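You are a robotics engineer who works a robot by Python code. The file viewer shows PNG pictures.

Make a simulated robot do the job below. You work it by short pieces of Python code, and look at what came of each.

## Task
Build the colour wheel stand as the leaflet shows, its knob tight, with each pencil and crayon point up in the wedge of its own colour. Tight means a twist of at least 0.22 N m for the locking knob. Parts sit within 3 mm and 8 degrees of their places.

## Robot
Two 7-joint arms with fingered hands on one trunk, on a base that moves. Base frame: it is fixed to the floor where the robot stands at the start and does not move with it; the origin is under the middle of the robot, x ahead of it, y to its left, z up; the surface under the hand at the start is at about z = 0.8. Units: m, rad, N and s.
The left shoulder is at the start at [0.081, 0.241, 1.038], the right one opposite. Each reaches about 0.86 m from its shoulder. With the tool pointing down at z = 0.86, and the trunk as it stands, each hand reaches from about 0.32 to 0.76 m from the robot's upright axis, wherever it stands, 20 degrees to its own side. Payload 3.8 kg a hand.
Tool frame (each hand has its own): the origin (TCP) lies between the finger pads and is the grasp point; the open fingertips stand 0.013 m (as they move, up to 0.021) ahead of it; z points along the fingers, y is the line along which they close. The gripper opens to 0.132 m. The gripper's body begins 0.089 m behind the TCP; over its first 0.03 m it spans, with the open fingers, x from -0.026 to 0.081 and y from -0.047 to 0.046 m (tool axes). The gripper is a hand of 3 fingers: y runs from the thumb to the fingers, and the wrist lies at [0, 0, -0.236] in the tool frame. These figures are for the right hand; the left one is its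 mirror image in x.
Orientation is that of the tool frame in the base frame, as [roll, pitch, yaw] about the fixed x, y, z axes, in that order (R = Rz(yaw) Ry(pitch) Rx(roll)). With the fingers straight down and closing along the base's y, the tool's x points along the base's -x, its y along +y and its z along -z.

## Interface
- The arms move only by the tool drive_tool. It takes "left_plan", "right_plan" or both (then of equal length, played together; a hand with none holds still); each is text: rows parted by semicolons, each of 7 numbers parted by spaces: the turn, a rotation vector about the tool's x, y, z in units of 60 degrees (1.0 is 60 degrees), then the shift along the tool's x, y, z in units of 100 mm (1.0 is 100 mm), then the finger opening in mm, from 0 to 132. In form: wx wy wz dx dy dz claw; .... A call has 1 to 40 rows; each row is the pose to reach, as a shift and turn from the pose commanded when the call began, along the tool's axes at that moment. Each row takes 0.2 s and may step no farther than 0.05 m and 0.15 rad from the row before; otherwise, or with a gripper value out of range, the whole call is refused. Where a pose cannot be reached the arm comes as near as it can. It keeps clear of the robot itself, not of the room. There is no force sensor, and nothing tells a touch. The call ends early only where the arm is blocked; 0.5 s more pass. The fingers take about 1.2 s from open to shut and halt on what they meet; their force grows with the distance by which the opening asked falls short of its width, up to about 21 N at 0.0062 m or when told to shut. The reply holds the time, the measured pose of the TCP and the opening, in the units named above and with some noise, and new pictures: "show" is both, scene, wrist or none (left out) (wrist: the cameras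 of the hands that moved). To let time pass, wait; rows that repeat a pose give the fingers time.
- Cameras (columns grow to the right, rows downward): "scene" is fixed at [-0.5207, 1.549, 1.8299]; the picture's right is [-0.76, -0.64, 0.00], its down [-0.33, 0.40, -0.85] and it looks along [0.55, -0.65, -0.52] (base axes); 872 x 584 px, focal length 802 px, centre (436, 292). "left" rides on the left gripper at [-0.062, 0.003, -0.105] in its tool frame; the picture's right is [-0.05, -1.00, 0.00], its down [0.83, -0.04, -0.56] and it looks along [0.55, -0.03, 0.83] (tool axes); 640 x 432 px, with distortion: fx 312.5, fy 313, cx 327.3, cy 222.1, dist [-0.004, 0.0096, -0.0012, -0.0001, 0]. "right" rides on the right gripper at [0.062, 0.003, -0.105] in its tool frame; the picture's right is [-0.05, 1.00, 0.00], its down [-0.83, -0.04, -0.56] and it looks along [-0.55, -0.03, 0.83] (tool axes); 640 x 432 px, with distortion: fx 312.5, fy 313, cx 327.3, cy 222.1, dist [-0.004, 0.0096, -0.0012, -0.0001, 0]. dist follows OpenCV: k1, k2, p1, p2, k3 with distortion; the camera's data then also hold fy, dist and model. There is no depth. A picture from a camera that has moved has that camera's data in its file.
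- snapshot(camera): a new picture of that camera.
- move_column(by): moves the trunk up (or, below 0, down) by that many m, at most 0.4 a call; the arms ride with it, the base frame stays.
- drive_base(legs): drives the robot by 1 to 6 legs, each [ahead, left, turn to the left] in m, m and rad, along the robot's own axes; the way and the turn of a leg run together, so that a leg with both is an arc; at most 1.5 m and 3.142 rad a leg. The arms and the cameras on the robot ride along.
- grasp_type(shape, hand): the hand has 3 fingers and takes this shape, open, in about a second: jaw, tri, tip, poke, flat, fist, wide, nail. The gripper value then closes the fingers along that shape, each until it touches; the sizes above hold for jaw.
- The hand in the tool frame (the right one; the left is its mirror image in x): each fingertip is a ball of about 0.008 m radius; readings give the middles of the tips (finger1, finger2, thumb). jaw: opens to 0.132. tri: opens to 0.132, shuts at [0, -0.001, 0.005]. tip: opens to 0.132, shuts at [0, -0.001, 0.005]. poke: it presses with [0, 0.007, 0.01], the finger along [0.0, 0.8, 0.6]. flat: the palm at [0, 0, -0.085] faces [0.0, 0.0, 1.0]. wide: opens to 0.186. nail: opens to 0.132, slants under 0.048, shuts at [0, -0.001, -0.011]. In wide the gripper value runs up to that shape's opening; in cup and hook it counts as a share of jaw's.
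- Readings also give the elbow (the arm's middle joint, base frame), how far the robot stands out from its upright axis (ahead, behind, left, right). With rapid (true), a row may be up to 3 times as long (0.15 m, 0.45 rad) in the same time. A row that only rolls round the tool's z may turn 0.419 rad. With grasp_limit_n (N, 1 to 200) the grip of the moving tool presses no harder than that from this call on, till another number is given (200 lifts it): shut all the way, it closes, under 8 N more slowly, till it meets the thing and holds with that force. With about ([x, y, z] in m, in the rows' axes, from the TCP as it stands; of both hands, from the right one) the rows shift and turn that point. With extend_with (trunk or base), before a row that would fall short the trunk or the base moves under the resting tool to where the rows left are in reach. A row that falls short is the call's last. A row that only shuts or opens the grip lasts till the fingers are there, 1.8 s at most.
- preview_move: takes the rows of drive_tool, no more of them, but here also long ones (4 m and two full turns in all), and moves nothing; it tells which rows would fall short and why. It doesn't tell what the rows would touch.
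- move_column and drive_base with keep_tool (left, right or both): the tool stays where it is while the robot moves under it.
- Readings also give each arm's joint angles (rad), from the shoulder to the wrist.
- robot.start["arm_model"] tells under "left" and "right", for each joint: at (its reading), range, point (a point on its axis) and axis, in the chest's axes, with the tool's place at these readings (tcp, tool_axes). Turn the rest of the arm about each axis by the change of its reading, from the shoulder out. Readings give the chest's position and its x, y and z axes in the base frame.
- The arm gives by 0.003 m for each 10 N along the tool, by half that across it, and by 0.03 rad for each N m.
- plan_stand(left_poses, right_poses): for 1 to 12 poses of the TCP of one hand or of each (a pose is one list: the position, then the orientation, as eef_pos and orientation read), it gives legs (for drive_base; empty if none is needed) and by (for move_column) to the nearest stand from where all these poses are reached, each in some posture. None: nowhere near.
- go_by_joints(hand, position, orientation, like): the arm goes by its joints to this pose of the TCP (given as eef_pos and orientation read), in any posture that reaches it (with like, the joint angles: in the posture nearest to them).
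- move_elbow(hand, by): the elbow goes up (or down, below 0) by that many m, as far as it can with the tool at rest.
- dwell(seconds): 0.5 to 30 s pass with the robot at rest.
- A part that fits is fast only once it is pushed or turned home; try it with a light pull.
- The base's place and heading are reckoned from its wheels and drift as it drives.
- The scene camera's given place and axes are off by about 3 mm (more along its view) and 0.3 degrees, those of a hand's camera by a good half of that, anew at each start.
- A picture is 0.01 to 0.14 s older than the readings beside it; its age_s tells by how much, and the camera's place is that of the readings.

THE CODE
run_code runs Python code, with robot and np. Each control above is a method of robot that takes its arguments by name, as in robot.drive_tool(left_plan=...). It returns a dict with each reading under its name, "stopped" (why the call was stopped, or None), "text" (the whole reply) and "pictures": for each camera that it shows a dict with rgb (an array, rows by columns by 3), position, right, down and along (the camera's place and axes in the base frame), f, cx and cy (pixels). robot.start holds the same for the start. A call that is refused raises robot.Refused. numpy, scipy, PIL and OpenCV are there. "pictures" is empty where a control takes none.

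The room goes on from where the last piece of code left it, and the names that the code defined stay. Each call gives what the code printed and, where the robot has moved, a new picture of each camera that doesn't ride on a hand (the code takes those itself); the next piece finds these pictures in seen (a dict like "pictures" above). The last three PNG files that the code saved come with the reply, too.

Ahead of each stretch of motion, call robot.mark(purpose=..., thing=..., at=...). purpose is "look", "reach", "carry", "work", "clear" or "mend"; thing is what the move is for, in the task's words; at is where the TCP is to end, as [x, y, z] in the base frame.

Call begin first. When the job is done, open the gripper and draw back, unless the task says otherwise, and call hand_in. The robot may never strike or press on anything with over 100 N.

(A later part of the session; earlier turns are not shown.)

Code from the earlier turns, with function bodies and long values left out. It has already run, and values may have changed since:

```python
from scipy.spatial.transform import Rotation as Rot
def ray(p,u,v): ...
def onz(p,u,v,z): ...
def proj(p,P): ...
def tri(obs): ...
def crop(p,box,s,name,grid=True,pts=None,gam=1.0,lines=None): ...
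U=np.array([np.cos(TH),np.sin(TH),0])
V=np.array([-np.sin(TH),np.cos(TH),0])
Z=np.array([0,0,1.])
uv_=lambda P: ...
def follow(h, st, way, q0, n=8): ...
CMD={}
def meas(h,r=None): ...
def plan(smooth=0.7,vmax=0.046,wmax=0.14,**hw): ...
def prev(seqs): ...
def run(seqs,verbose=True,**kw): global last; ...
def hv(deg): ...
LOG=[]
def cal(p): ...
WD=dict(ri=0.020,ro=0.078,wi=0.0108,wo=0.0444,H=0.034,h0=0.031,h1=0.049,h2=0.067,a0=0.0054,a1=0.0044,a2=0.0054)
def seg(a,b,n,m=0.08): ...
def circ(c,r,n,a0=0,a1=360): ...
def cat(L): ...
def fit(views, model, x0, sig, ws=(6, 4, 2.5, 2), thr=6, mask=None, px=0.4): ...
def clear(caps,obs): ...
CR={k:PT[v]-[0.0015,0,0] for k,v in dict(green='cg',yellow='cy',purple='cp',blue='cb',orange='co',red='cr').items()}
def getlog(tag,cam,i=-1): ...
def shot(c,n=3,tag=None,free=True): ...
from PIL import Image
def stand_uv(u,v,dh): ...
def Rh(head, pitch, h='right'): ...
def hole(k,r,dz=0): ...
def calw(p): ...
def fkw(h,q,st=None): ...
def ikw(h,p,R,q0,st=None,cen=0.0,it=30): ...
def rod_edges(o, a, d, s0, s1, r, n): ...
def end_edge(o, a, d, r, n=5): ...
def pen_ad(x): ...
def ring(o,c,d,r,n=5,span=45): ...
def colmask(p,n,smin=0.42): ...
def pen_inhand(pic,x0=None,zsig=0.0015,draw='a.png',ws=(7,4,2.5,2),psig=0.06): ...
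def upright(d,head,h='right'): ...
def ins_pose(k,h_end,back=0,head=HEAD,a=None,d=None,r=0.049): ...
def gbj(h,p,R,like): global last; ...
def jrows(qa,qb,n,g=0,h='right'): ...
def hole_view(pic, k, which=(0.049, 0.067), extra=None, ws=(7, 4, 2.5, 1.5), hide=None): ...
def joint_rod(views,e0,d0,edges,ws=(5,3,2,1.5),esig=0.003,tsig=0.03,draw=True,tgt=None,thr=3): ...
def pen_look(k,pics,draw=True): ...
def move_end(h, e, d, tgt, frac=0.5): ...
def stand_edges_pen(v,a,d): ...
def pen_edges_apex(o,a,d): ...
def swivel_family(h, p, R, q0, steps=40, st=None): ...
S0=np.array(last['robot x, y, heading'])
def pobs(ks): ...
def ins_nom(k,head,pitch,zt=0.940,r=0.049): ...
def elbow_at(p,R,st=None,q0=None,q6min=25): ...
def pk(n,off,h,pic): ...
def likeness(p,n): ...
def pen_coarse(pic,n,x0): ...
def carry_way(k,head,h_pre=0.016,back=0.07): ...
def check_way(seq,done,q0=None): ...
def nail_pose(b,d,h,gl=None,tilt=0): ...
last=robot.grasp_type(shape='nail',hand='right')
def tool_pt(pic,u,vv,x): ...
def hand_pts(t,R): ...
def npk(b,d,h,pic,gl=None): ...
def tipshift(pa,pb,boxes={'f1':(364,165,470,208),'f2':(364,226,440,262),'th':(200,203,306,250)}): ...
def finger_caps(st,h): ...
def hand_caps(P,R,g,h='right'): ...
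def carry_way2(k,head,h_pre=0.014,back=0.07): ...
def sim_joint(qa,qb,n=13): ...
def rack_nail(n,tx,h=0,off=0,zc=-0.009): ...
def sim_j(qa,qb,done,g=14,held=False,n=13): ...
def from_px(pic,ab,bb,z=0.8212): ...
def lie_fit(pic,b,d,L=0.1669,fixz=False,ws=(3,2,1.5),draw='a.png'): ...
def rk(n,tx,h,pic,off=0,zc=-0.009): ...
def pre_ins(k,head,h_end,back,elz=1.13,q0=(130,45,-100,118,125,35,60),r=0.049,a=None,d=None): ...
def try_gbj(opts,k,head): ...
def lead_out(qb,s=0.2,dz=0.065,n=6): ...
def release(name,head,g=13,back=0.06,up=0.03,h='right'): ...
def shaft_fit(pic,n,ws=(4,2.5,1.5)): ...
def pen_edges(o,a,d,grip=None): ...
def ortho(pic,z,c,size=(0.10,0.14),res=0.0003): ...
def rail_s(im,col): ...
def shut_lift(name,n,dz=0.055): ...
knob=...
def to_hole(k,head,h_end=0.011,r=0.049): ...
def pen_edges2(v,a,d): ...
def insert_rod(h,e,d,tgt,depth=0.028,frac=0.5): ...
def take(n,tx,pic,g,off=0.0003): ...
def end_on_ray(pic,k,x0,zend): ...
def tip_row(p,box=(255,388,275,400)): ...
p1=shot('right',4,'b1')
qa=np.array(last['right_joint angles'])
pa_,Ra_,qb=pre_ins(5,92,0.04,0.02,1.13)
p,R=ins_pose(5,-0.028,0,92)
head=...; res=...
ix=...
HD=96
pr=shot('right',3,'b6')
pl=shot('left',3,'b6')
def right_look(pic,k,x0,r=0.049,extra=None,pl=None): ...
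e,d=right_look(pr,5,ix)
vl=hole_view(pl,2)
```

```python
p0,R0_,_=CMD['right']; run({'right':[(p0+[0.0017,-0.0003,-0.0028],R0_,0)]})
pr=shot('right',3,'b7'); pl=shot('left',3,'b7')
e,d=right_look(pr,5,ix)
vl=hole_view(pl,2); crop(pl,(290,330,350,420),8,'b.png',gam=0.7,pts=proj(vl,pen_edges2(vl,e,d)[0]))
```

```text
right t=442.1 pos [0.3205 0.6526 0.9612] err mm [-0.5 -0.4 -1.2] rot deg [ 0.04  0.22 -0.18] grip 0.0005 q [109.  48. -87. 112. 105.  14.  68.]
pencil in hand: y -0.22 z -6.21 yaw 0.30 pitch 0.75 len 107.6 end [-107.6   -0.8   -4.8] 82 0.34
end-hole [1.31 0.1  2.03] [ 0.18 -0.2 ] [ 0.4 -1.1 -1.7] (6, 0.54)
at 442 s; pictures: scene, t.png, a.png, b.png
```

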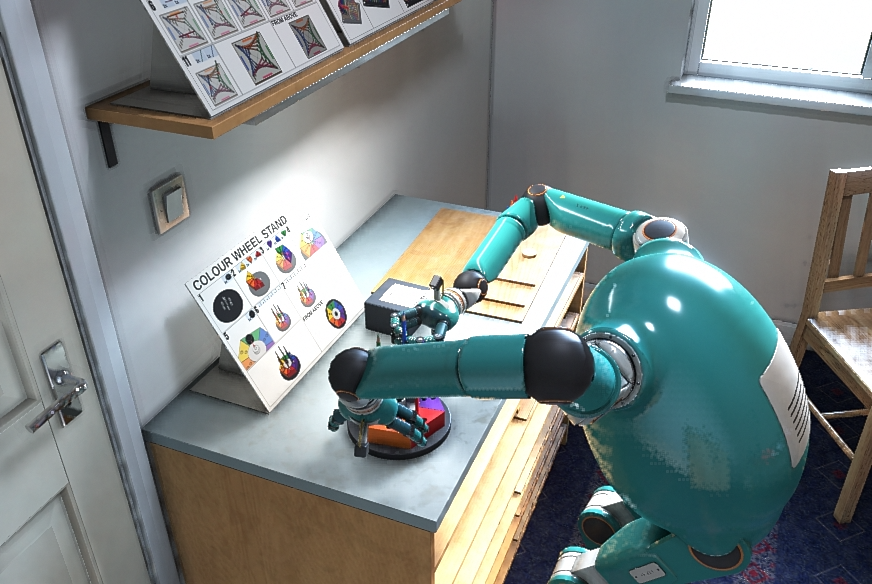

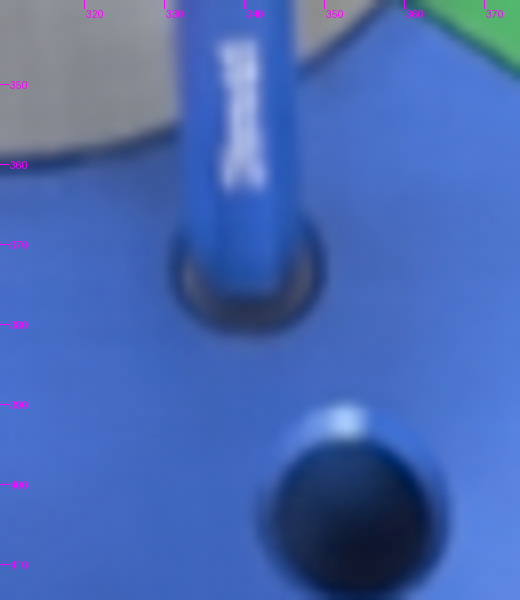

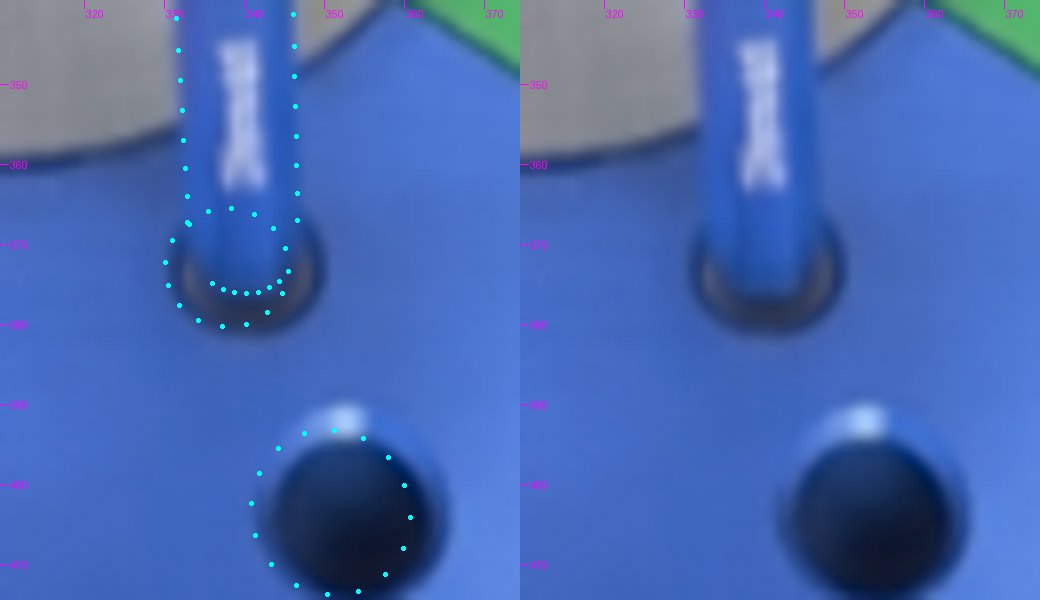

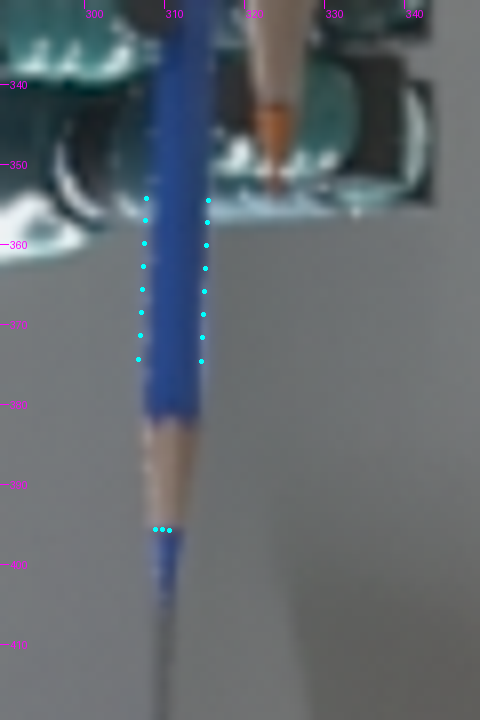

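```python
p0,R0_,_=CMD['right']; p1_=p0+[0.0002,-0.0002,0]
run({'right':[(p1_-Z*z,R0_,0) for z in (0.002,0.005,0.010,0.018,0.026,0.029)]}); print(last['right_elbow'])
pr=shot('right',2,'b8',free=False); pl=shot('left',2,'b8')
crop(pr,(160,0,560,432),2.2,'a.png'); crop(pl,(220,120,420,400),3.4,'b.png',gam=0.7)
```

```text
right t=443.6 pos [0.3212 0.6528 0.9314] err mm [ 0.  0. -2.] rot deg [ 0.16  0.21 -0.01] grip 0.0001 q [106.  47. -88. 111.  98.  16.  71.]
[0.3737, 0.133, 1.0162]
at 444 s; pictures: scene, a.png, b.png
```

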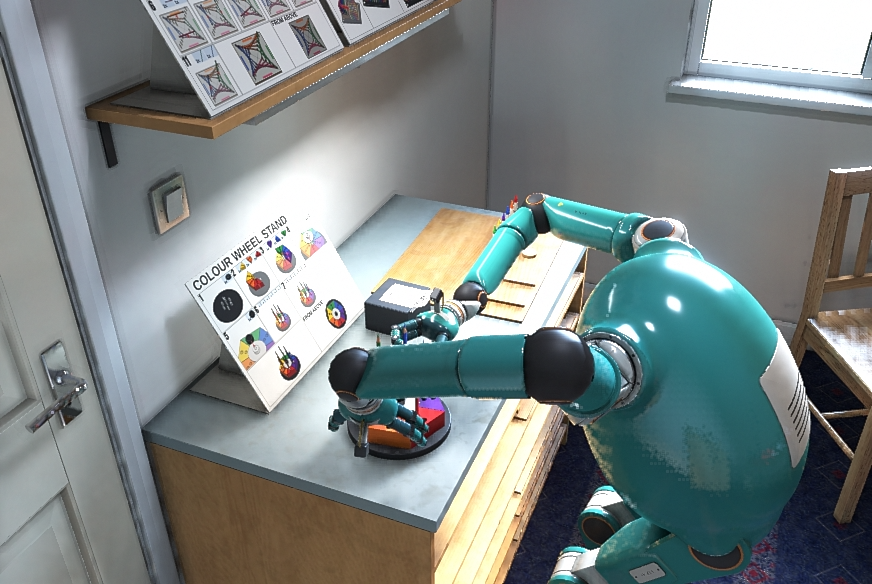

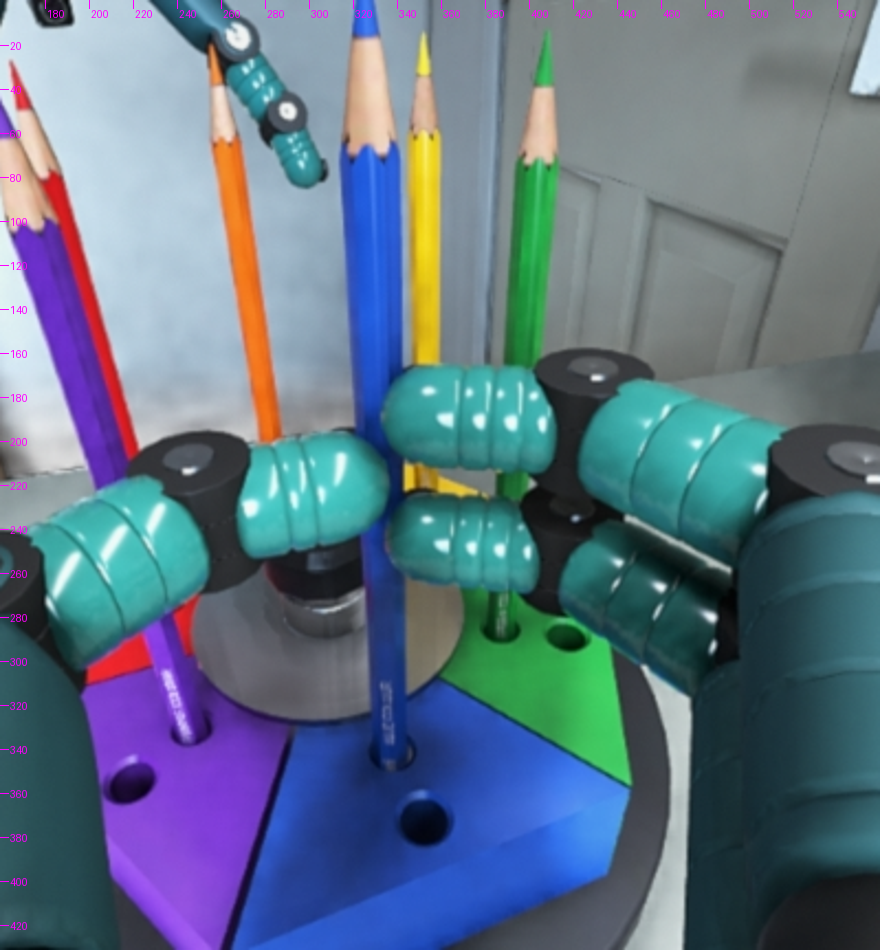

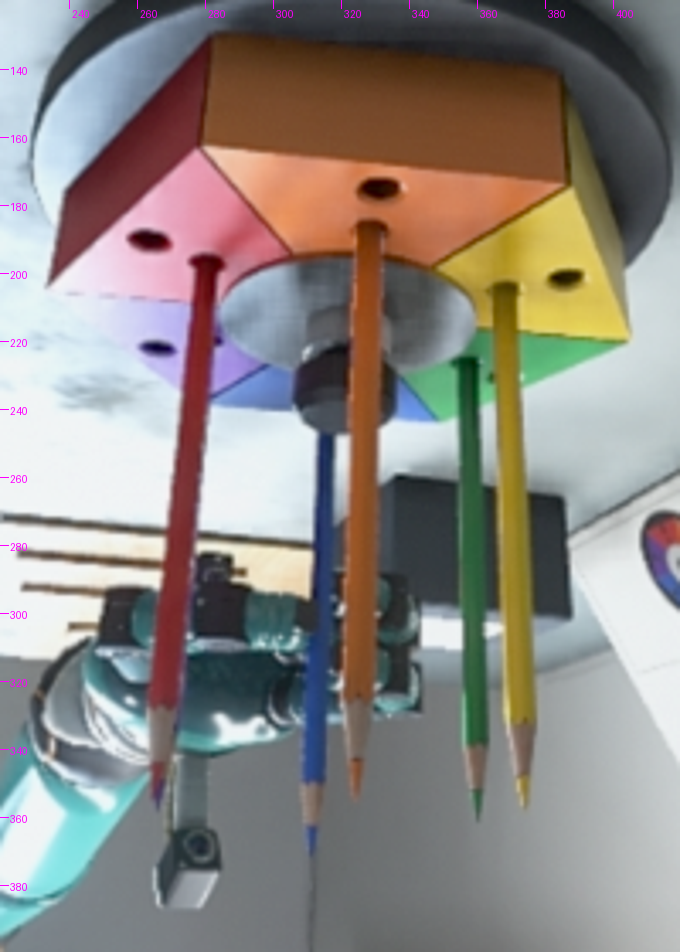

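```python
ps=shot('scene',4); vs=cal(ps)
crop(ps,(170,180,450,430),4,'a.png')
for nm,(a,b) in {'BL':(268,411),'BR':(364,297)}.items(): X=onz(vs,a,b,0.803); print(nm,uv_(X).round(3))
o,d_=ray(vs,185,283); vL=onz(vs,268,411,0.803)@V; X=o+d_*(vL-o@V)/(d_@V); print('TL',uv_(X).round(3))
pa_=[p for p in LOG if p['tag']=='purple' and p['cam']=='right'][-1]; pl=getlog('b8','left'); pl0=getlog('g8','left')
try: X=tri([(cal(pa_),316,362.5),(calw(pl0),304.5,311.5)]); print('notice corner',X)
except Exception as ex: print(ex)
print(CR)
```

```text
BL [0.743 0.639 0.803]
BR [0.763 0.188 0.803]
TL [0.89  0.639 1.062]
notice corner (array([0.4439, 0.4243, 0.9012]), [array([ 3.0094, -3.5948]), array([1.305 , 1.2786])])
{'green': array([0.5505, 0.0565, 0.899 ]), 'yellow': array([0.5676, 0.0198, 0.9   ]), 'purple': array([ 0.5826, -0.0172,  0.8994]), 'blue': array([ 0.5958, -0.0543,  0.9006]), 'orange': array([ 0.6093, -0.0913,  0.9004]), 'red': array([ 0.6255, -0.1299,  0.8986])}
at 444 s; pictures: a.png
```

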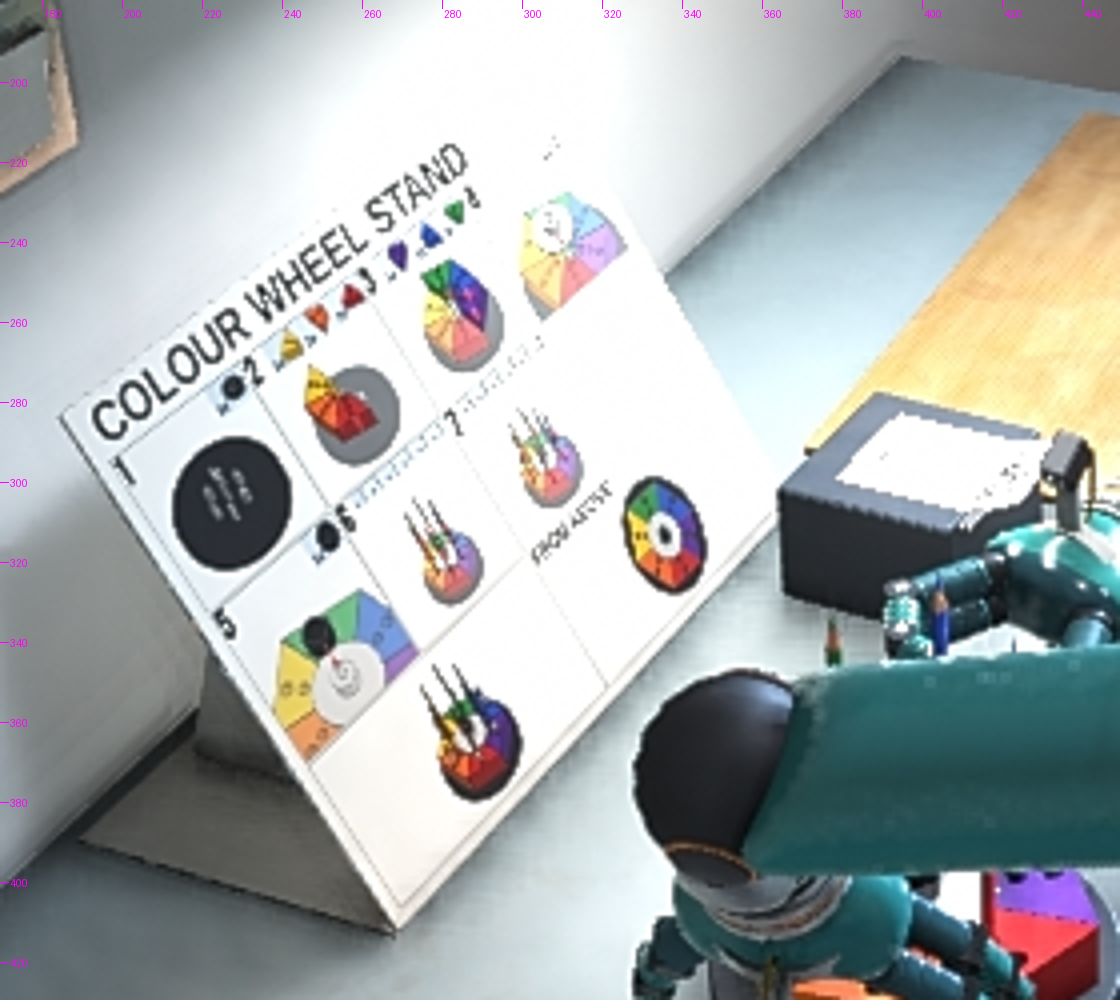

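```python
def boxdist(X,r):
    # distance of spheres to the box, the leaflet and the table
    X=np.atleast_2d(X); u,v_,z=X@U,X@V,X[:,2]
    db=np.linalg.norm(np.maximum(0,np.stack([np.abs(u-0.646)-0.054,np.abs(v_-0.247)-0.061,z-0.887],1)),axis=1)-r
    dl=((0.745+(z-0.803)*0.567)-u)*0.87-r; dl=np.where((v_<0.66+r)&(v_>0.17-r),dl,9)
    return db.min(),dl.min()
def arm_clear(h,q,st):
    t,R,P=fkw(h,q,st); el,w=P[3],t-R[:,2]*0.236
    X=np.array([el+(w-el)*s for s in np.linspace(0,1,12)]+[w+R[:,2]*s for s in (0.05,0.1,0.13)]); r=np.r_[np.full(11,0.04),0.046,0.04,0.045,0.045]
    return boxdist(X,r)
CA=np.array([-0.059,0,-0.0045])
def cr_pose(k,head,h_end,h='right',back=0,pitch=0):
    R=Rh(head,pitch,h); a=CA*[1 if h=='right' else -1,1,1]; return hole(k,0.067,h_end)-hv(head)*back-R@a,R
def best_post(h,p,R,st,seeds):
    out=[]
    for s in seeds:
        q,e,m=ikw(h,p,R,np.radians(s),st,it=40)
        if e>1e-3: continue
        for qq,el in swivel_family(h,p,R,q,steps=14,st=st)+[(q,fkw(h,q,st)[2][3])]:
            lim=np.array(robot.start['arm_model'][h]['range']); mm=np.min(np.minimum(qq-lim[:,0],lim[:,1]-qq)); out.append((qq,el,mm,*arm_clear(h,qq,st)))
    return out
for stn in [(0.033,0.388,-5),(0.04,0.40,5),(0.05,0.44,5),(0.04,0.42,15),(0.05,0.48,0)]:
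    st=stand_uv(*stn)
    for head in (135,142,149,156):
        p,R=cr_pose(0,head,-0.02); o=best_post('right',p,R,st,[(125,50,-100,50,30,90,120),(130,60,-100,50,20,90,150)])
        o=[x for x in o if x[2]>0.08]
        if o: b=max(o,key=lambda x:min(x[3],0.03)+x[2]*0.01); print(stn,head,np.degrees(b[0]).round(0),b[1].round(2),'m %.2f box %.3f leaf %.3f'%b[2:])
        else: print(stn,head,'--')
```

```text
(0.033, 0.388, -5) 135 [ 118.   10. -127.   32.   48.   87.  152.] [0.33 0.33 1.01] m 0.35 box -0.010 leaf 0.073
(0.033, 0.388, -5) 142 --
(0.033, 0.388, -5) 149 --
(0.033, 0.388, -5) 156 --
(0.04, 0.4, 5) 135 [ 121.   34. -123.   63.   43.   75.  141.] [0.4  0.31 1.06] m 0.42 box -0.010 leaf 0.073
(0.04, 0.4, 5) 142 [ 121.   26. -130.   50.   47.   87.  144.] [0.39 0.35 1.05] m 0.29 box 0.003 leaf 0.052
(0.04, 0.4, 5) 149 [ 119.   17. -142.   32.   56.  102.  149.] [0.36 0.39 1.02] m 0.08 box 0.015 leaf 0.032
(0.04, 0.4, 5) 156 --
(0.05, 0.44, 5) 135 [ 120.   42. -121.   71.   39.   73.  139.] [0.41 0.31 1.07] m 0.46 box -0.010 leaf 0.073
(0.05, 0.44, 5) 142 [ 124.   32. -134.   60.   47.   88.  138.] [0.39 0.36 1.07] m 0.22 box 0.005 leaf 0.052
(0.05, 0.44, 5) 149 [ 123.   25. -140.   47.   50.   99.  142.] [0.38 0.4  1.06] m 0.12 box 0.019 leaf 0.032
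(0.05, 0.44, 5) 156 [ 117.   19. -138.   29.   48.  110.  150.] [0.37 0.42 1.01] m 0.09 box 0.030 leaf 0.015
(0.04, 0.42, 15) 135 [ 118.   55. -120.   80.   39.   68.  136.] [0.44 0.31 1.08] m 0.47 box -0.010 leaf 0.073
(0.04, 0.42, 15) 142 [ 124.   46. -133.   70.   45.   82.  135.] [0.42 0.36 1.09] m 0.24 box 0.004 leaf 0.052
(0.04, 0.42, 15) 149 [ 124.   38. -141.   60.   49.   94.  136.] [0.41 0.39 1.08] m 0.10 box 0.021 leaf 0.032
(0.04, 0.42, 15) 156 [ 118.   36. -131.   49.   39.  100.  144.] [0.41 0.4  1.05] m 0.26 box 0.031 leaf 0.015
(0.05, 0.48, 0) 135 [ 118.   39. -118.   66.   34.   77.  143.] [0.38 0.32 1.06] m 0.51 box -0.010 leaf 0.073
(0.05, 0.48, 0) 142 [ 120.   31. -127.   55.   39.   90.  143.] [0.37 0.36 1.06] m 0.36 box 0.004 leaf 0.052
(0.05, 0.48, 0) 149 [ 121.   21. -142.   40.   51.  105.  144.] [0.36 0.41 1.04] m 0.09 box 0.021 leaf 0.032
(0.05, 0.48, 0) 156 --
at 444 s; pictures: none, as the robot has not moved
```

```python
def tool_from(pic,u,v_,axis,val,h='right'):
    vv=calw(pic); P,R=meas(h,pic['st']); o,d=ray(vv,u,v_); o=R.T@(o-P); d=R.T@d; return o+d*(val-o[axis])/d[axis]
for tag in ('g8','r8','u11'):
    p=getlog(tag,'left'); P,R=meas('right',p['st']); vv=calw(p)
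    print(tag,[proj(vv,P+R@np.array(x))[0].round(0) for x in [(-0.04,0,-0.13),(-0.05,0,-0.13),(-0.05,0,-0.16)]])
p=getlog('u11','left'); P,R=meas('right',p['st']); vv=calw(p)
w=P-R[:,2]*0.236
p2_=getlog('g7','left'); P2,R2=meas('right',p2_['st']); v2=calw(p2_)
rings=np.array([P2+R2@[r*np.cos(a),r*np.sin(a),z] for z,r in ((-0.17,0.036),(-0.236,0.045)) for a in np.linspace(0,6.28,24)])
crop(p,(190,280,310,400),6,'a.png',gam=0.6,pts=proj(vv,np.array([P+R@np.array(x) for x in [(-0.03,0,-0.13),(-0.04,0,-0.13),(-0.05,0,-0.13)]])))
crop(p2_,(170,260,340,410),6,'b.png',gam=0.6,pts=proj(v2,rings))
Pn,Rn=meas('right'); rings=np.array([Pn-Rn[:,2]*0.236+0.045*(np.cos(a)*vs['right']+np.sin(a)*vs['down']) for a in np.linspace(0,6.28,24)])
crop(ps,(380,190,560,370),5,'c.png',pts=proj(vs,rings))
```

```text
g8 [array([272., 314.]), array([272., 307.]), array([263., 310.])]
r8 [array([229., 295.]), array([231., 288.]), array([226., 292.])]
u11 [array([237., 308.]), array([238., 301.]), array([233., 305.])]
at 444 s; pictures: a.png, b.png, c.png
```

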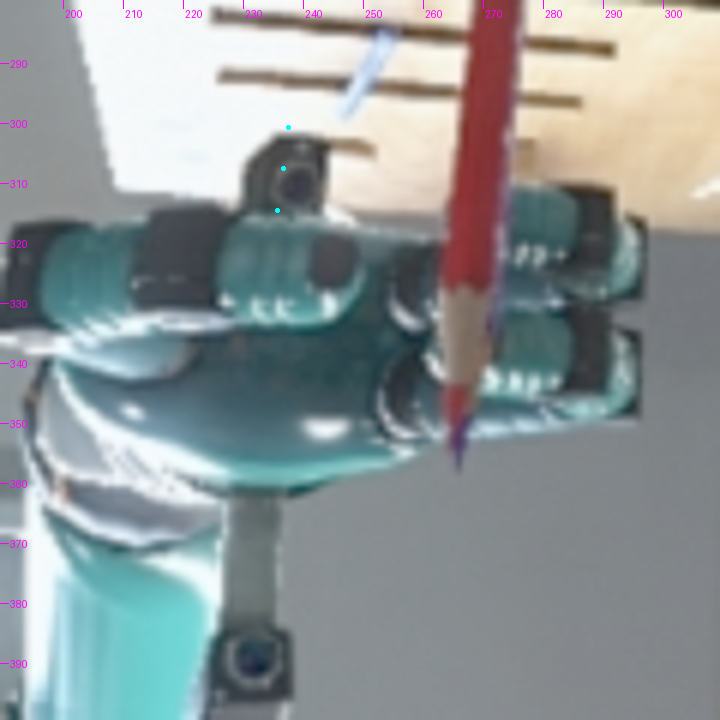

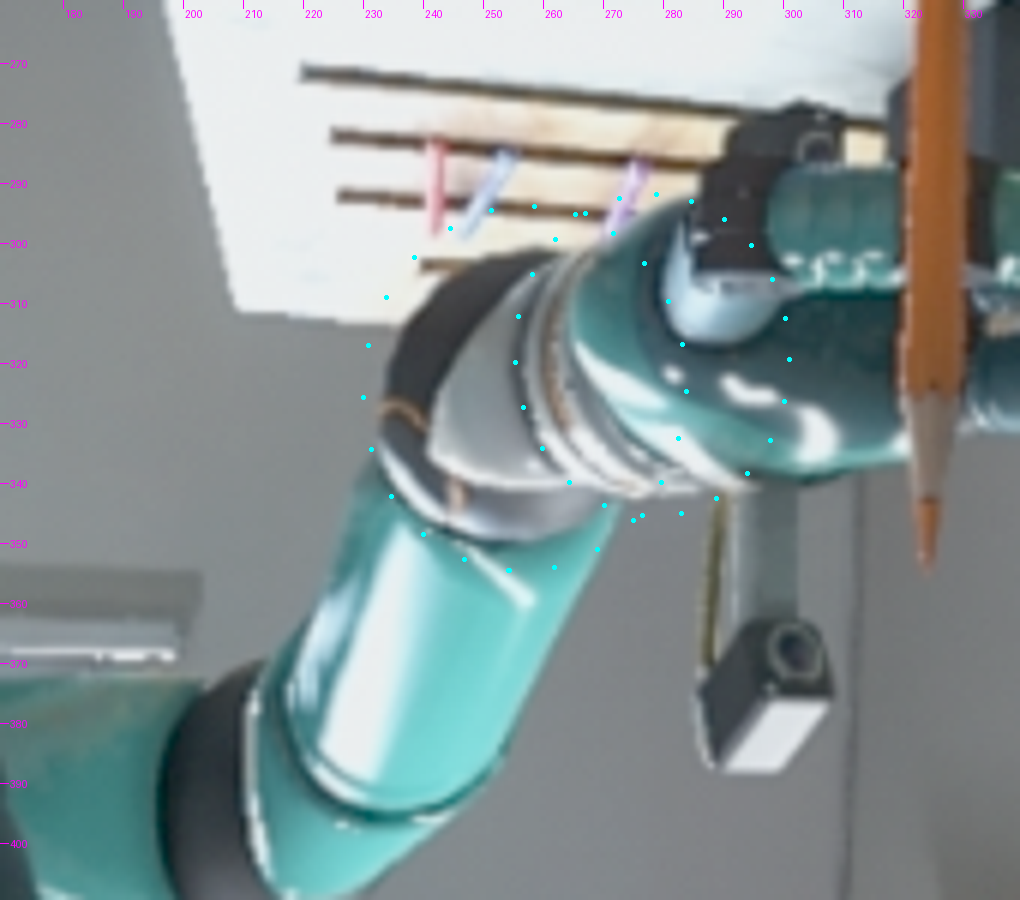

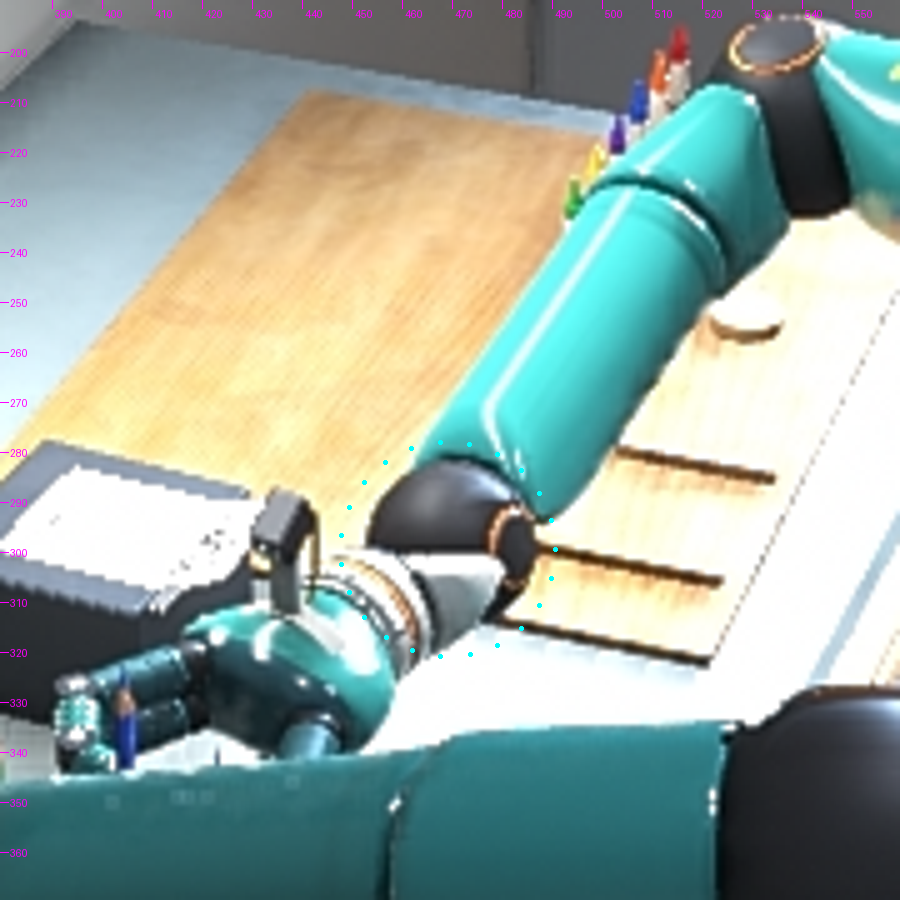

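```python
CRN={n:np.array(c)+[0.003,-0.003,0] for n,c in CR.items()}
ZG=0.870
def crp_pose(n,head,back,h='right',dz=0,pitch=0,zc=-0.008):
    R=Rh(head,pitch,h); c=np.r_[CRN[n][:2],ZG+dz]-hv(head)*back; return c-R@[0,0.0003,zc],R
p0,R0_,_=CMD['right']
way=[(p0-hv(96)*0.03+Z*0.008,R0_,14,0.02),(p0-hv(96)*0.08+Z*0.035,Rh(93,0),14),(np.array([0.47,0.25,0.965]),Rh(55,0),18),(*crp_pose('purple',22,0.075,dz=0.02),18)]
seq=plan(right=way); prev(seq)
out=follow('right',S0,[(s[0],s[1]) for s in seq['right']],np.array(last['right_joint angles']),n=2)
for s,o in list(zip(seq['right'],out))[::2]: print(s[0].round(3),np.degrees(o[0]).round(0),'m %.2f'%o[1],o[3].round(3),'box %.3f'%arm_clear('right',o[0],S0)[0])
```

```text
rows 20 | every row is in reach
right fingertips at the last pose, as now bent (base frame): [[0.516, -0.056, 0.902], [0.515, -0.056, 0.878], [0.509, -0.041, 0.89]]
Traceback (most recent call last):
  File "code262", line 10, in <module>
    for s,o in list(zip(seq['right'],out))[::2]: print(s[0].round(3),np.degrees(o[0]).round(0),'m %.2f'%o[1],o[3].round(3),'box %.3f'%arm_clear('right',o[0],S0)[0])
                                                                                                                                      ~~~~~~~~~^^^^^^^^^^^^^^^^^
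  File "code260", line 10, in arm_clear
    t,R,P=fkw(h,q,st); el,w=P[3],t-R[:,2]*0.236
          ~~~^^^^^^^^
  File "code139", line 11, in fkw
    pc,Rc=chest(st or last['robot x, y, heading']); t,R,P,A=ARM[h].fk(q); return pc+Rc@t,Rc@R,P@Rc.T+pc
                ^^^^^^^^^^^^^^^^^^^^^^^^^^^^^^^^^
ValueError: The truth value of an array with more than one element is ambiguous. Use a.any() or a.all()
at 444 s; pictures: scene
```

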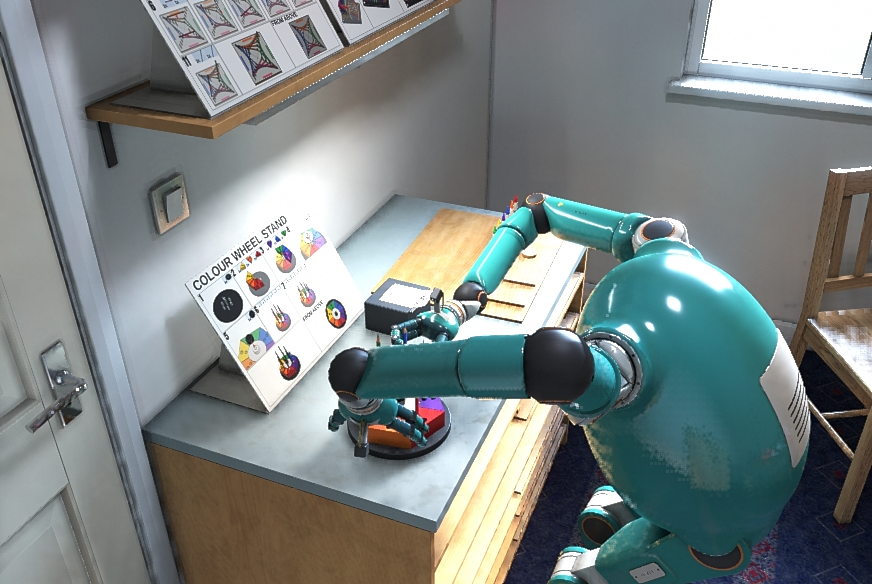

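```python
S0=list(S0)
for s,o in list(zip(seq['right'],out))[::2]+[(seq['right'][-1],out[-1])]: print(s[0].round(3),np.degrees(o[0]).round(0),'m %.2f'%o[1],o[3].round(3),'box %.3f'%arm_clear('right',o[0],S0)[0])
p,R=crp_pose('purple',22,0)
for q,el in swivel_family('right',p,R,out[-1][0],steps=16)[::3]: print(np.degrees(q).round(0),el.round(3))
```

```text
[0.322 0.649 0.935] [103.  47. -85. 112.  99.  13.  69.] m 0.57 [0.371 0.124 1.007] box 0.101
[0.326 0.61  0.949] [ 99.  54. -80. 118. 100.  10.  68.] m 0.46 [0.362 0.081 1.005] box 0.105
[0.346 0.535 0.967] [ 98.  69. -80. 128. 106.  14.  64.] m 0.28 [0.334 0.008 1.036] box 0.113
[0.382 0.453 0.967] [ 89.  84. -75. 134. 101.  16.  69.] m 0.18 [ 0.282 -0.061  1.051] box 0.119
[0.417 0.371 0.966] [ 79.  97. -70. 135.  91.  22.  80.] m 0.16 [ 0.225 -0.105  1.08 ] box 0.128
[0.453 0.289 0.965] [ 72. 108. -69. 132.  85.  30.  89.] m 0.19 [ 0.18  -0.122  1.117] box 0.162
[0.478 0.205 0.953] [ 65. 116. -71. 128.  84.  40.  93.] m 0.25 [ 0.151 -0.125  1.145] box 0.214
[0.494 0.12  0.932] [ 59. 119. -75. 123.  86.  50.  94.] m 0.34 [ 0.14  -0.123  1.158] box 0.276
[0.509 0.035 0.91 ] [ 53. 119. -78. 115.  89.  57.  95.] m 0.47 [ 0.141 -0.124  1.157] box 0.340
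[ 0.522 -0.035  0.892] [ 49. 117. -79. 107.  93.  61.  98.] m 0.52 [ 0.147 -0.126  1.147] box 0.394
[ 0.523 -0.045  0.89 ] [ 47. 117. -78. 106.  94.  62.  98.] m 0.53 [ 0.148 -0.126  1.145] box 0.402
[ 2. 92. -5. 94. 80. 33. 97.] [ 0.126 -0.153  1.03 ]
[  6.  98. -16.  95.  87.  40.  96.] [ 0.144 -0.146  1.057]
[ 15. 102. -29.  95.  91.  44.  96.] [ 0.157 -0.14   1.074]
[ 25. 104. -42.  96.  93.  47.  96.] [ 0.165 -0.135  1.082]
[ 37. 105. -55.  96.  94.  49.  96.] [ 0.171 -0.132  1.088]
[ 48. 106. -67.  97.  94.  50.  96.] [ 0.175 -0.13   1.092]
[ 64. 106. -84.  97.  95.  51.  96.] [ 0.179 -0.127  1.096]
[ 75. 106. -97.  97.  95.  52.  96.] [ 0.183 -0.125  1.099]
[  87.  106. -109.   97.   95.   53.   96.] [ 0.186 -0.123  1.102]
[  98.  105. -122.   96.   95.   54.   96.] [ 0.19  -0.12   1.106]
[ 110.  104. -135.   96.   96.   56.   96.] [ 0.196 -0.116  1.11 ]
at 444 s; pictures: none, as the robot has not moved
```

```python
robot.mark(purpose='clear',thing='blue pencil',at=[float(x) for x in way[1][0]])
run({'right':[(p0,R0_,14)]},verbose=False)
robot.mark(purpose='reach',thing='purple crayon',at=[float(x) for x in crp_pose('purple',22,0)[0]])
run(plan(right=way)); print(last['right_elbow'],np.array(last['right_fingertips']))
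c1=shot('right',4,'cp1'); pl=shot('left',2,'cp1')
Image.fromarray(c1['rgb']).resize((1280,864)).save('a.png'); crop(pl,(220,120,420,400),3.4,'b.png',gam=0.7)
```

```text
right t=449.2 pos [ 0.5224 -0.0453  0.8882] err mm [-1.  -0.2 -1.8] rot deg [ 0.07  0.08 -0.02] grip 0.017 q [  77.  117. -105.  105.   90.   59.   98.]
[0.1338, -0.1325, 1.1369] [[ 0.012   0.0171 -0.0097]
 [-0.012   0.0167 -0.0109]
 [-0.0003 -0.0179 -0.0117]]
at 449 s; pictures: scene, a.png, b.png
```

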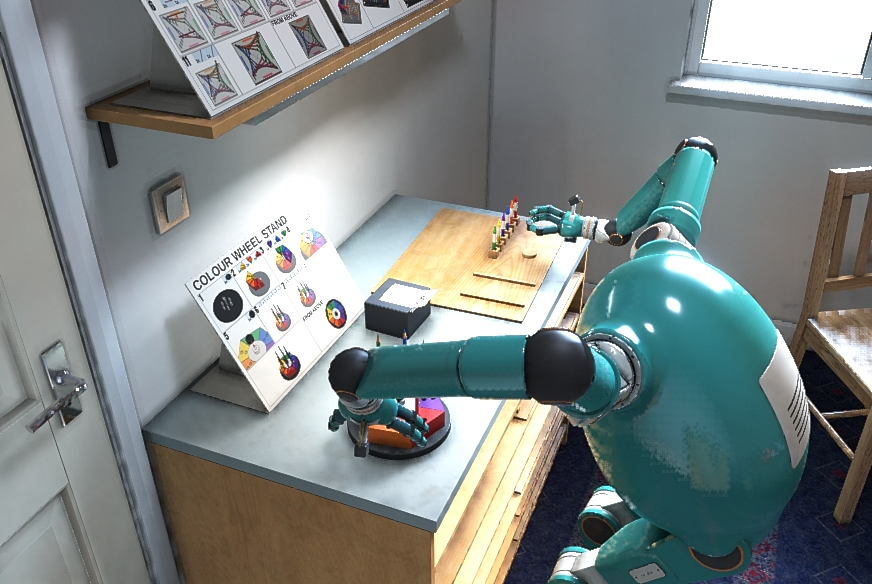

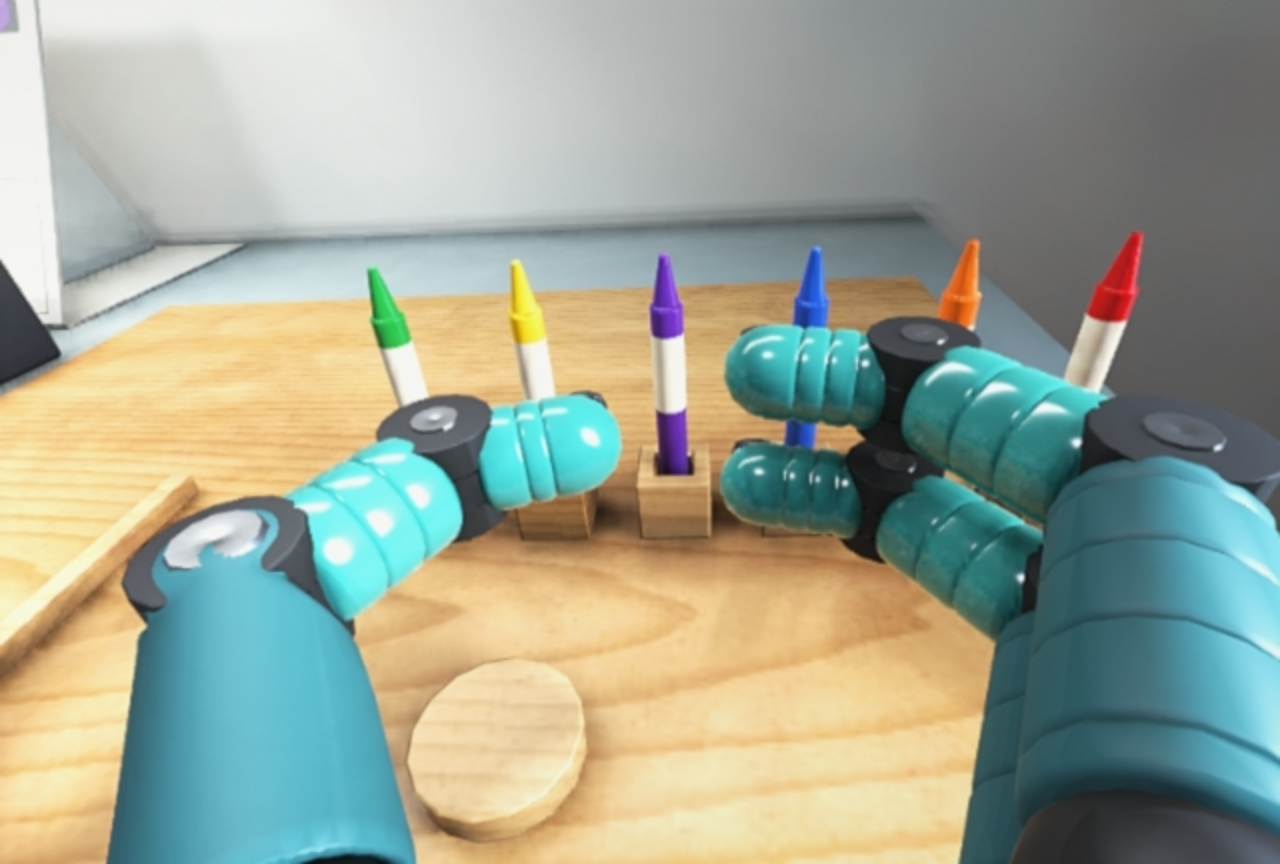

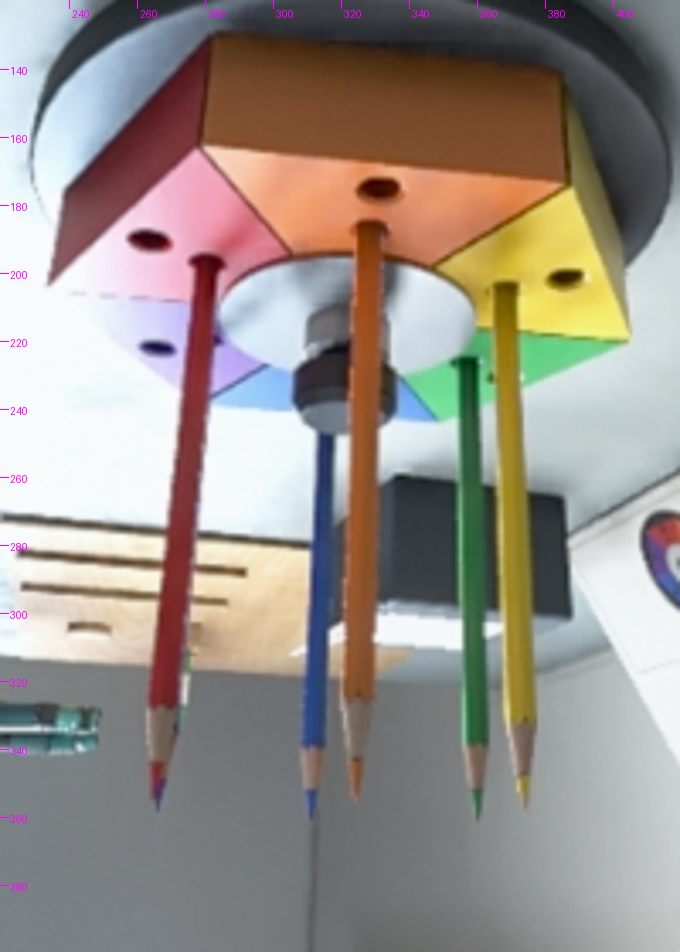

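```python
crop(c1,(290,115,380,280),6,'a.png')
v=cal(c1); P,R=meas('right',c1['st'])
fl=onz(v,337.5,269,0.8068); print('block front foot',fl.round(4), 'width',np.linalg.norm(onz(v,320.5,269.5,0.8068)-onz(v,355.5,268,0.8068)))
for n,(a,b) in {'green':(186.5,133.5),'yellow':(257.5,130),'purple':(331.8,127),'blue':(408,123),'orange':(487,119.5),'red':(568.5,116)}.items():
    print(n,onz(v,a,b,0.899).round(4),CRN[n].round(4))
```

```text
block front foot [ 0.5707 -0.0258  0.8068] width 0.0235246870826764
green [0.552  0.0518 0.899 ] [0.5535 0.0535 0.899 ]
yellow [0.5663 0.0154 0.899 ] [0.5706 0.0168 0.9   ]
purple [ 0.5799 -0.0225  0.899 ] [ 0.5856 -0.0202  0.8994]
blue [ 0.595  -0.0599  0.899 ] [ 0.5988 -0.0573  0.9006]
orange [ 0.6091 -0.0981  0.899 ] [ 0.6123 -0.0943  0.9004]
red [ 0.6225 -0.136   0.899 ] [ 0.6285 -0.1329  0.8986]
at 449 s; pictures: a.png
```

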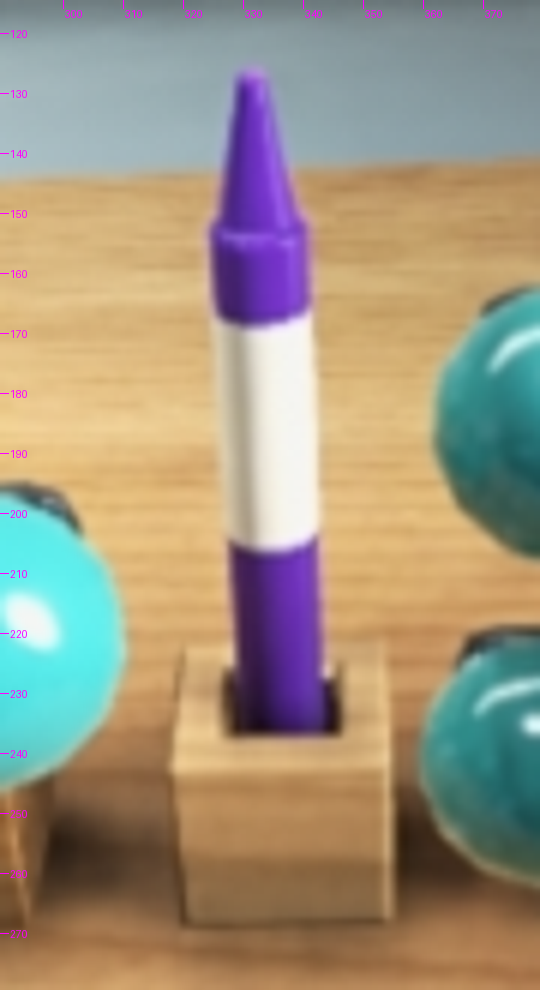

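```python
c=np.array([0.5814,-0.0215,0]); f=hv(22)
def h_at(u,v_,off):
    o,d=ray(v,u,v_); t=((c+f*off-o)@f)/(d@f); return (o+d*t)
for nm,(u,v_,off) in {'tip':(331.7,126.6,0.0),'shoulder':(333,153.8,-0.00475),'wrap top':(333.5,168.7,-0.00475),'wrap bot':(335.3,206,-0.00475),'block top':(337,242.7,-0.0115),'block back':(336.5,222.3,0.0115),'hole front':(336.5,237,-0.0062)}.items():
    X=h_at(u,v_,off); print(nm,X.round(4),'lat %.1f'%((X-c)@np.cross(Z,f)*1e3))
print('dia',np.linalg.norm(h_at(325.6,180,0)-h_at(342.3,179.2,0)),np.linalg.norm(h_at(328.2,215,0)-h_at(343,214.3,0)),np.linalg.norm(h_at(324.8,160,0)-h_at(341.3,159.2,0)))
print(WD)
```

```text
tip [ 0.5815 -0.0218  0.8987] lat -0.3
shoulder [ 0.5771 -0.0236  0.8852] lat -0.4
wrap top [ 0.5771 -0.0235  0.8764] lat -0.3
wrap bot [ 0.5771 -0.0236  0.8519] lat -0.3
block top [ 0.5709 -0.0262  0.829 ] lat -0.4
block back [ 0.5923 -0.0178  0.8291] lat -0.6
hole front [ 0.5757 -0.024   0.8295] lat -0.2
dia 0.009927761917620686 0.00944716058302871 0.00943938796113112
{'ri': 0.02, 'ro': 0.0778, 'wi': 0.0108, 'wo': 0.0443, 'H': 0.036, 'h0': 0.031, 'h1': 0.049, 'h2': 0.067, 'a0': 0.0053, 'a1': 0.0044, 'a2': 0.0052}
at 449 s; pictures: none, as the robot has not moved
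```

```python
def ring_front(o,c,d,r,n=5,half=45):
    w=o-c; w=w-d*(w@d); w/=np.linalg.norm(w); e=np.cross(d,w); t=np.radians(np.linspace(-half,half,n))
    return c+r*(np.cos(t)[:,None]*w+np.sin(t)[:,None]*e),(-np.sin(t)[:,None]*w+np.cos(t)[:,None]*e)
CL=0.090
def cr_edges(o,tip,d,lo=0.066,end=False):
    # d points from the blunt end to the tip
    L=rod_edges(o,tip,-d,0.0150,0.021,0.00472,3)+rod_edges(o,tip,-d,0.024,0.045,0.00482,8)+rod_edges(o,tip,-d,0.049,lo,0.00472,10)
    L+=[ring_front(o,tip-d*0.0223,d,0.0048),ring_front(o,tip-d*0.0468,d,0.0048)]
    w=o-tip; w=w-d*(w@d); w/=np.linalg.norm(w); e=np.cross(d,w)
    L+=[seg(tip-d*0.002+sg*e*0.00162,tip-d*0.011+sg*e*0.0032,5,0.0) for sg in (1,-1)]+[(np.array([tip-w*0.0006+e*s for s in (-0.0004,0,0.0004)]),np.array([e]*3))]
    if end: L+=[end_edge(o,tip-d*CL,d,0.0046,7)]
    return cat(L)
def cr_stand(pic,n,sig=(.003,.003,.0003,.01,.01),ws=(5,3,1.5),draw='a.png'):
    v=cal(pic); o=v['position']; t0=CRN[n].copy()
    def ad(x): d=Rot.from_rotvec([x[3],x[4],0]).as_matrix()@Z; return t0+x[:3]+(d-Z)*0.03,d
    x,inf=fit([v],lambda x,k,xr: cr_edges(o,*ad(x)),np.zeros(5),sig,ws=ws,thr=3); t,d=ad(x)
    print(n,'shift',(x[:3]*1e3).round(2),'lean',np.degrees(d[:2]).round(2),inf['n'],inf['rms']); CRN[n]=t0+x[:3]
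    if draw:
        c=proj(v,t-d*0.035)[0].round().astype(int); crop(pic,(c[0]-70,c[1]-115,c[0]+70,c[1]+115),4,draw,pts=proj(v,cr_edges(o,t,d)[0])[inf['M'][0][2]])
    return t,d
CRN['purple']=np.array([0.5808,-0.0219,0.8987]); cr_stand(c1,'purple',sig=(.0007,.0007,.0003,.004,.004))
def cpk(n,head,back,pic,dz=0,h='right',**k):
    p,R=crp_pose(n,head,back,h,dz,**k)
    if h=='right': p=p+(pic['raw'][4]-meas(h,pic['st'])[0])
    return p,R
print((c1['raw'][4]-meas('right',c1['st'])[0])*1e3)
```

```text
purple shift [ 0.5   0.15 -0.07] lean [-0.03  0.1 ] 65 0.48
[0.6446 0.1269 0.4646]
at 449 s; pictures: a.png
```

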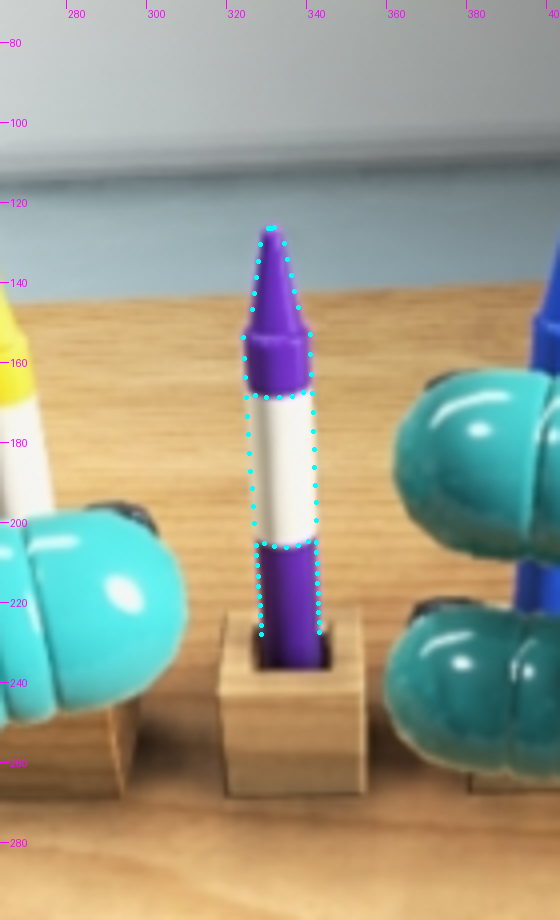

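```python
way=[(*cpk('purple',22,0.035,c1,0.002),14.5,0.03),(*cpk('purple',22,0.008,c1),14.5,0.018),(*cpk('purple',22,0.0,c1),14.5,0.008)]
run(plan(right=way,smooth=0.4),grasp_limit_n=5); print(np.array(last['right_fingertips']))
c2=shot('right',4,'cp2'); old=CRN['purple'].copy()
cr_stand(c2,'purple',sig=(.002,.002,.001,.003,.003)); P,R=meas('right',c2['st']); print('in hand',(R.T@(CRN['purple']-P)*1e3).round(2))
Image.fromarray(c2['rgb']).resize((1280,864)).save('b.png')
```

```text
right t=450.7 pos [ 0.5865 -0.0197  0.8708] err mm [-2.8 -1.4  0.3] rot deg [ 0.06  0.15 -0.08] grip 0.0148 q [  79.  107. -101.   97.   94.   52.   96.]
[[ 0.0114  0.0151 -0.0108]
 [-0.0118  0.0148 -0.0106]
 [-0.0002 -0.016  -0.0122]]
purple shift [-0.56  0.15 -1.19] lean [-0.    0.08] 58 0.24
in hand [26.79 -0.15 -7.36]
at 451 s; pictures: scene, a.png, b.png
```

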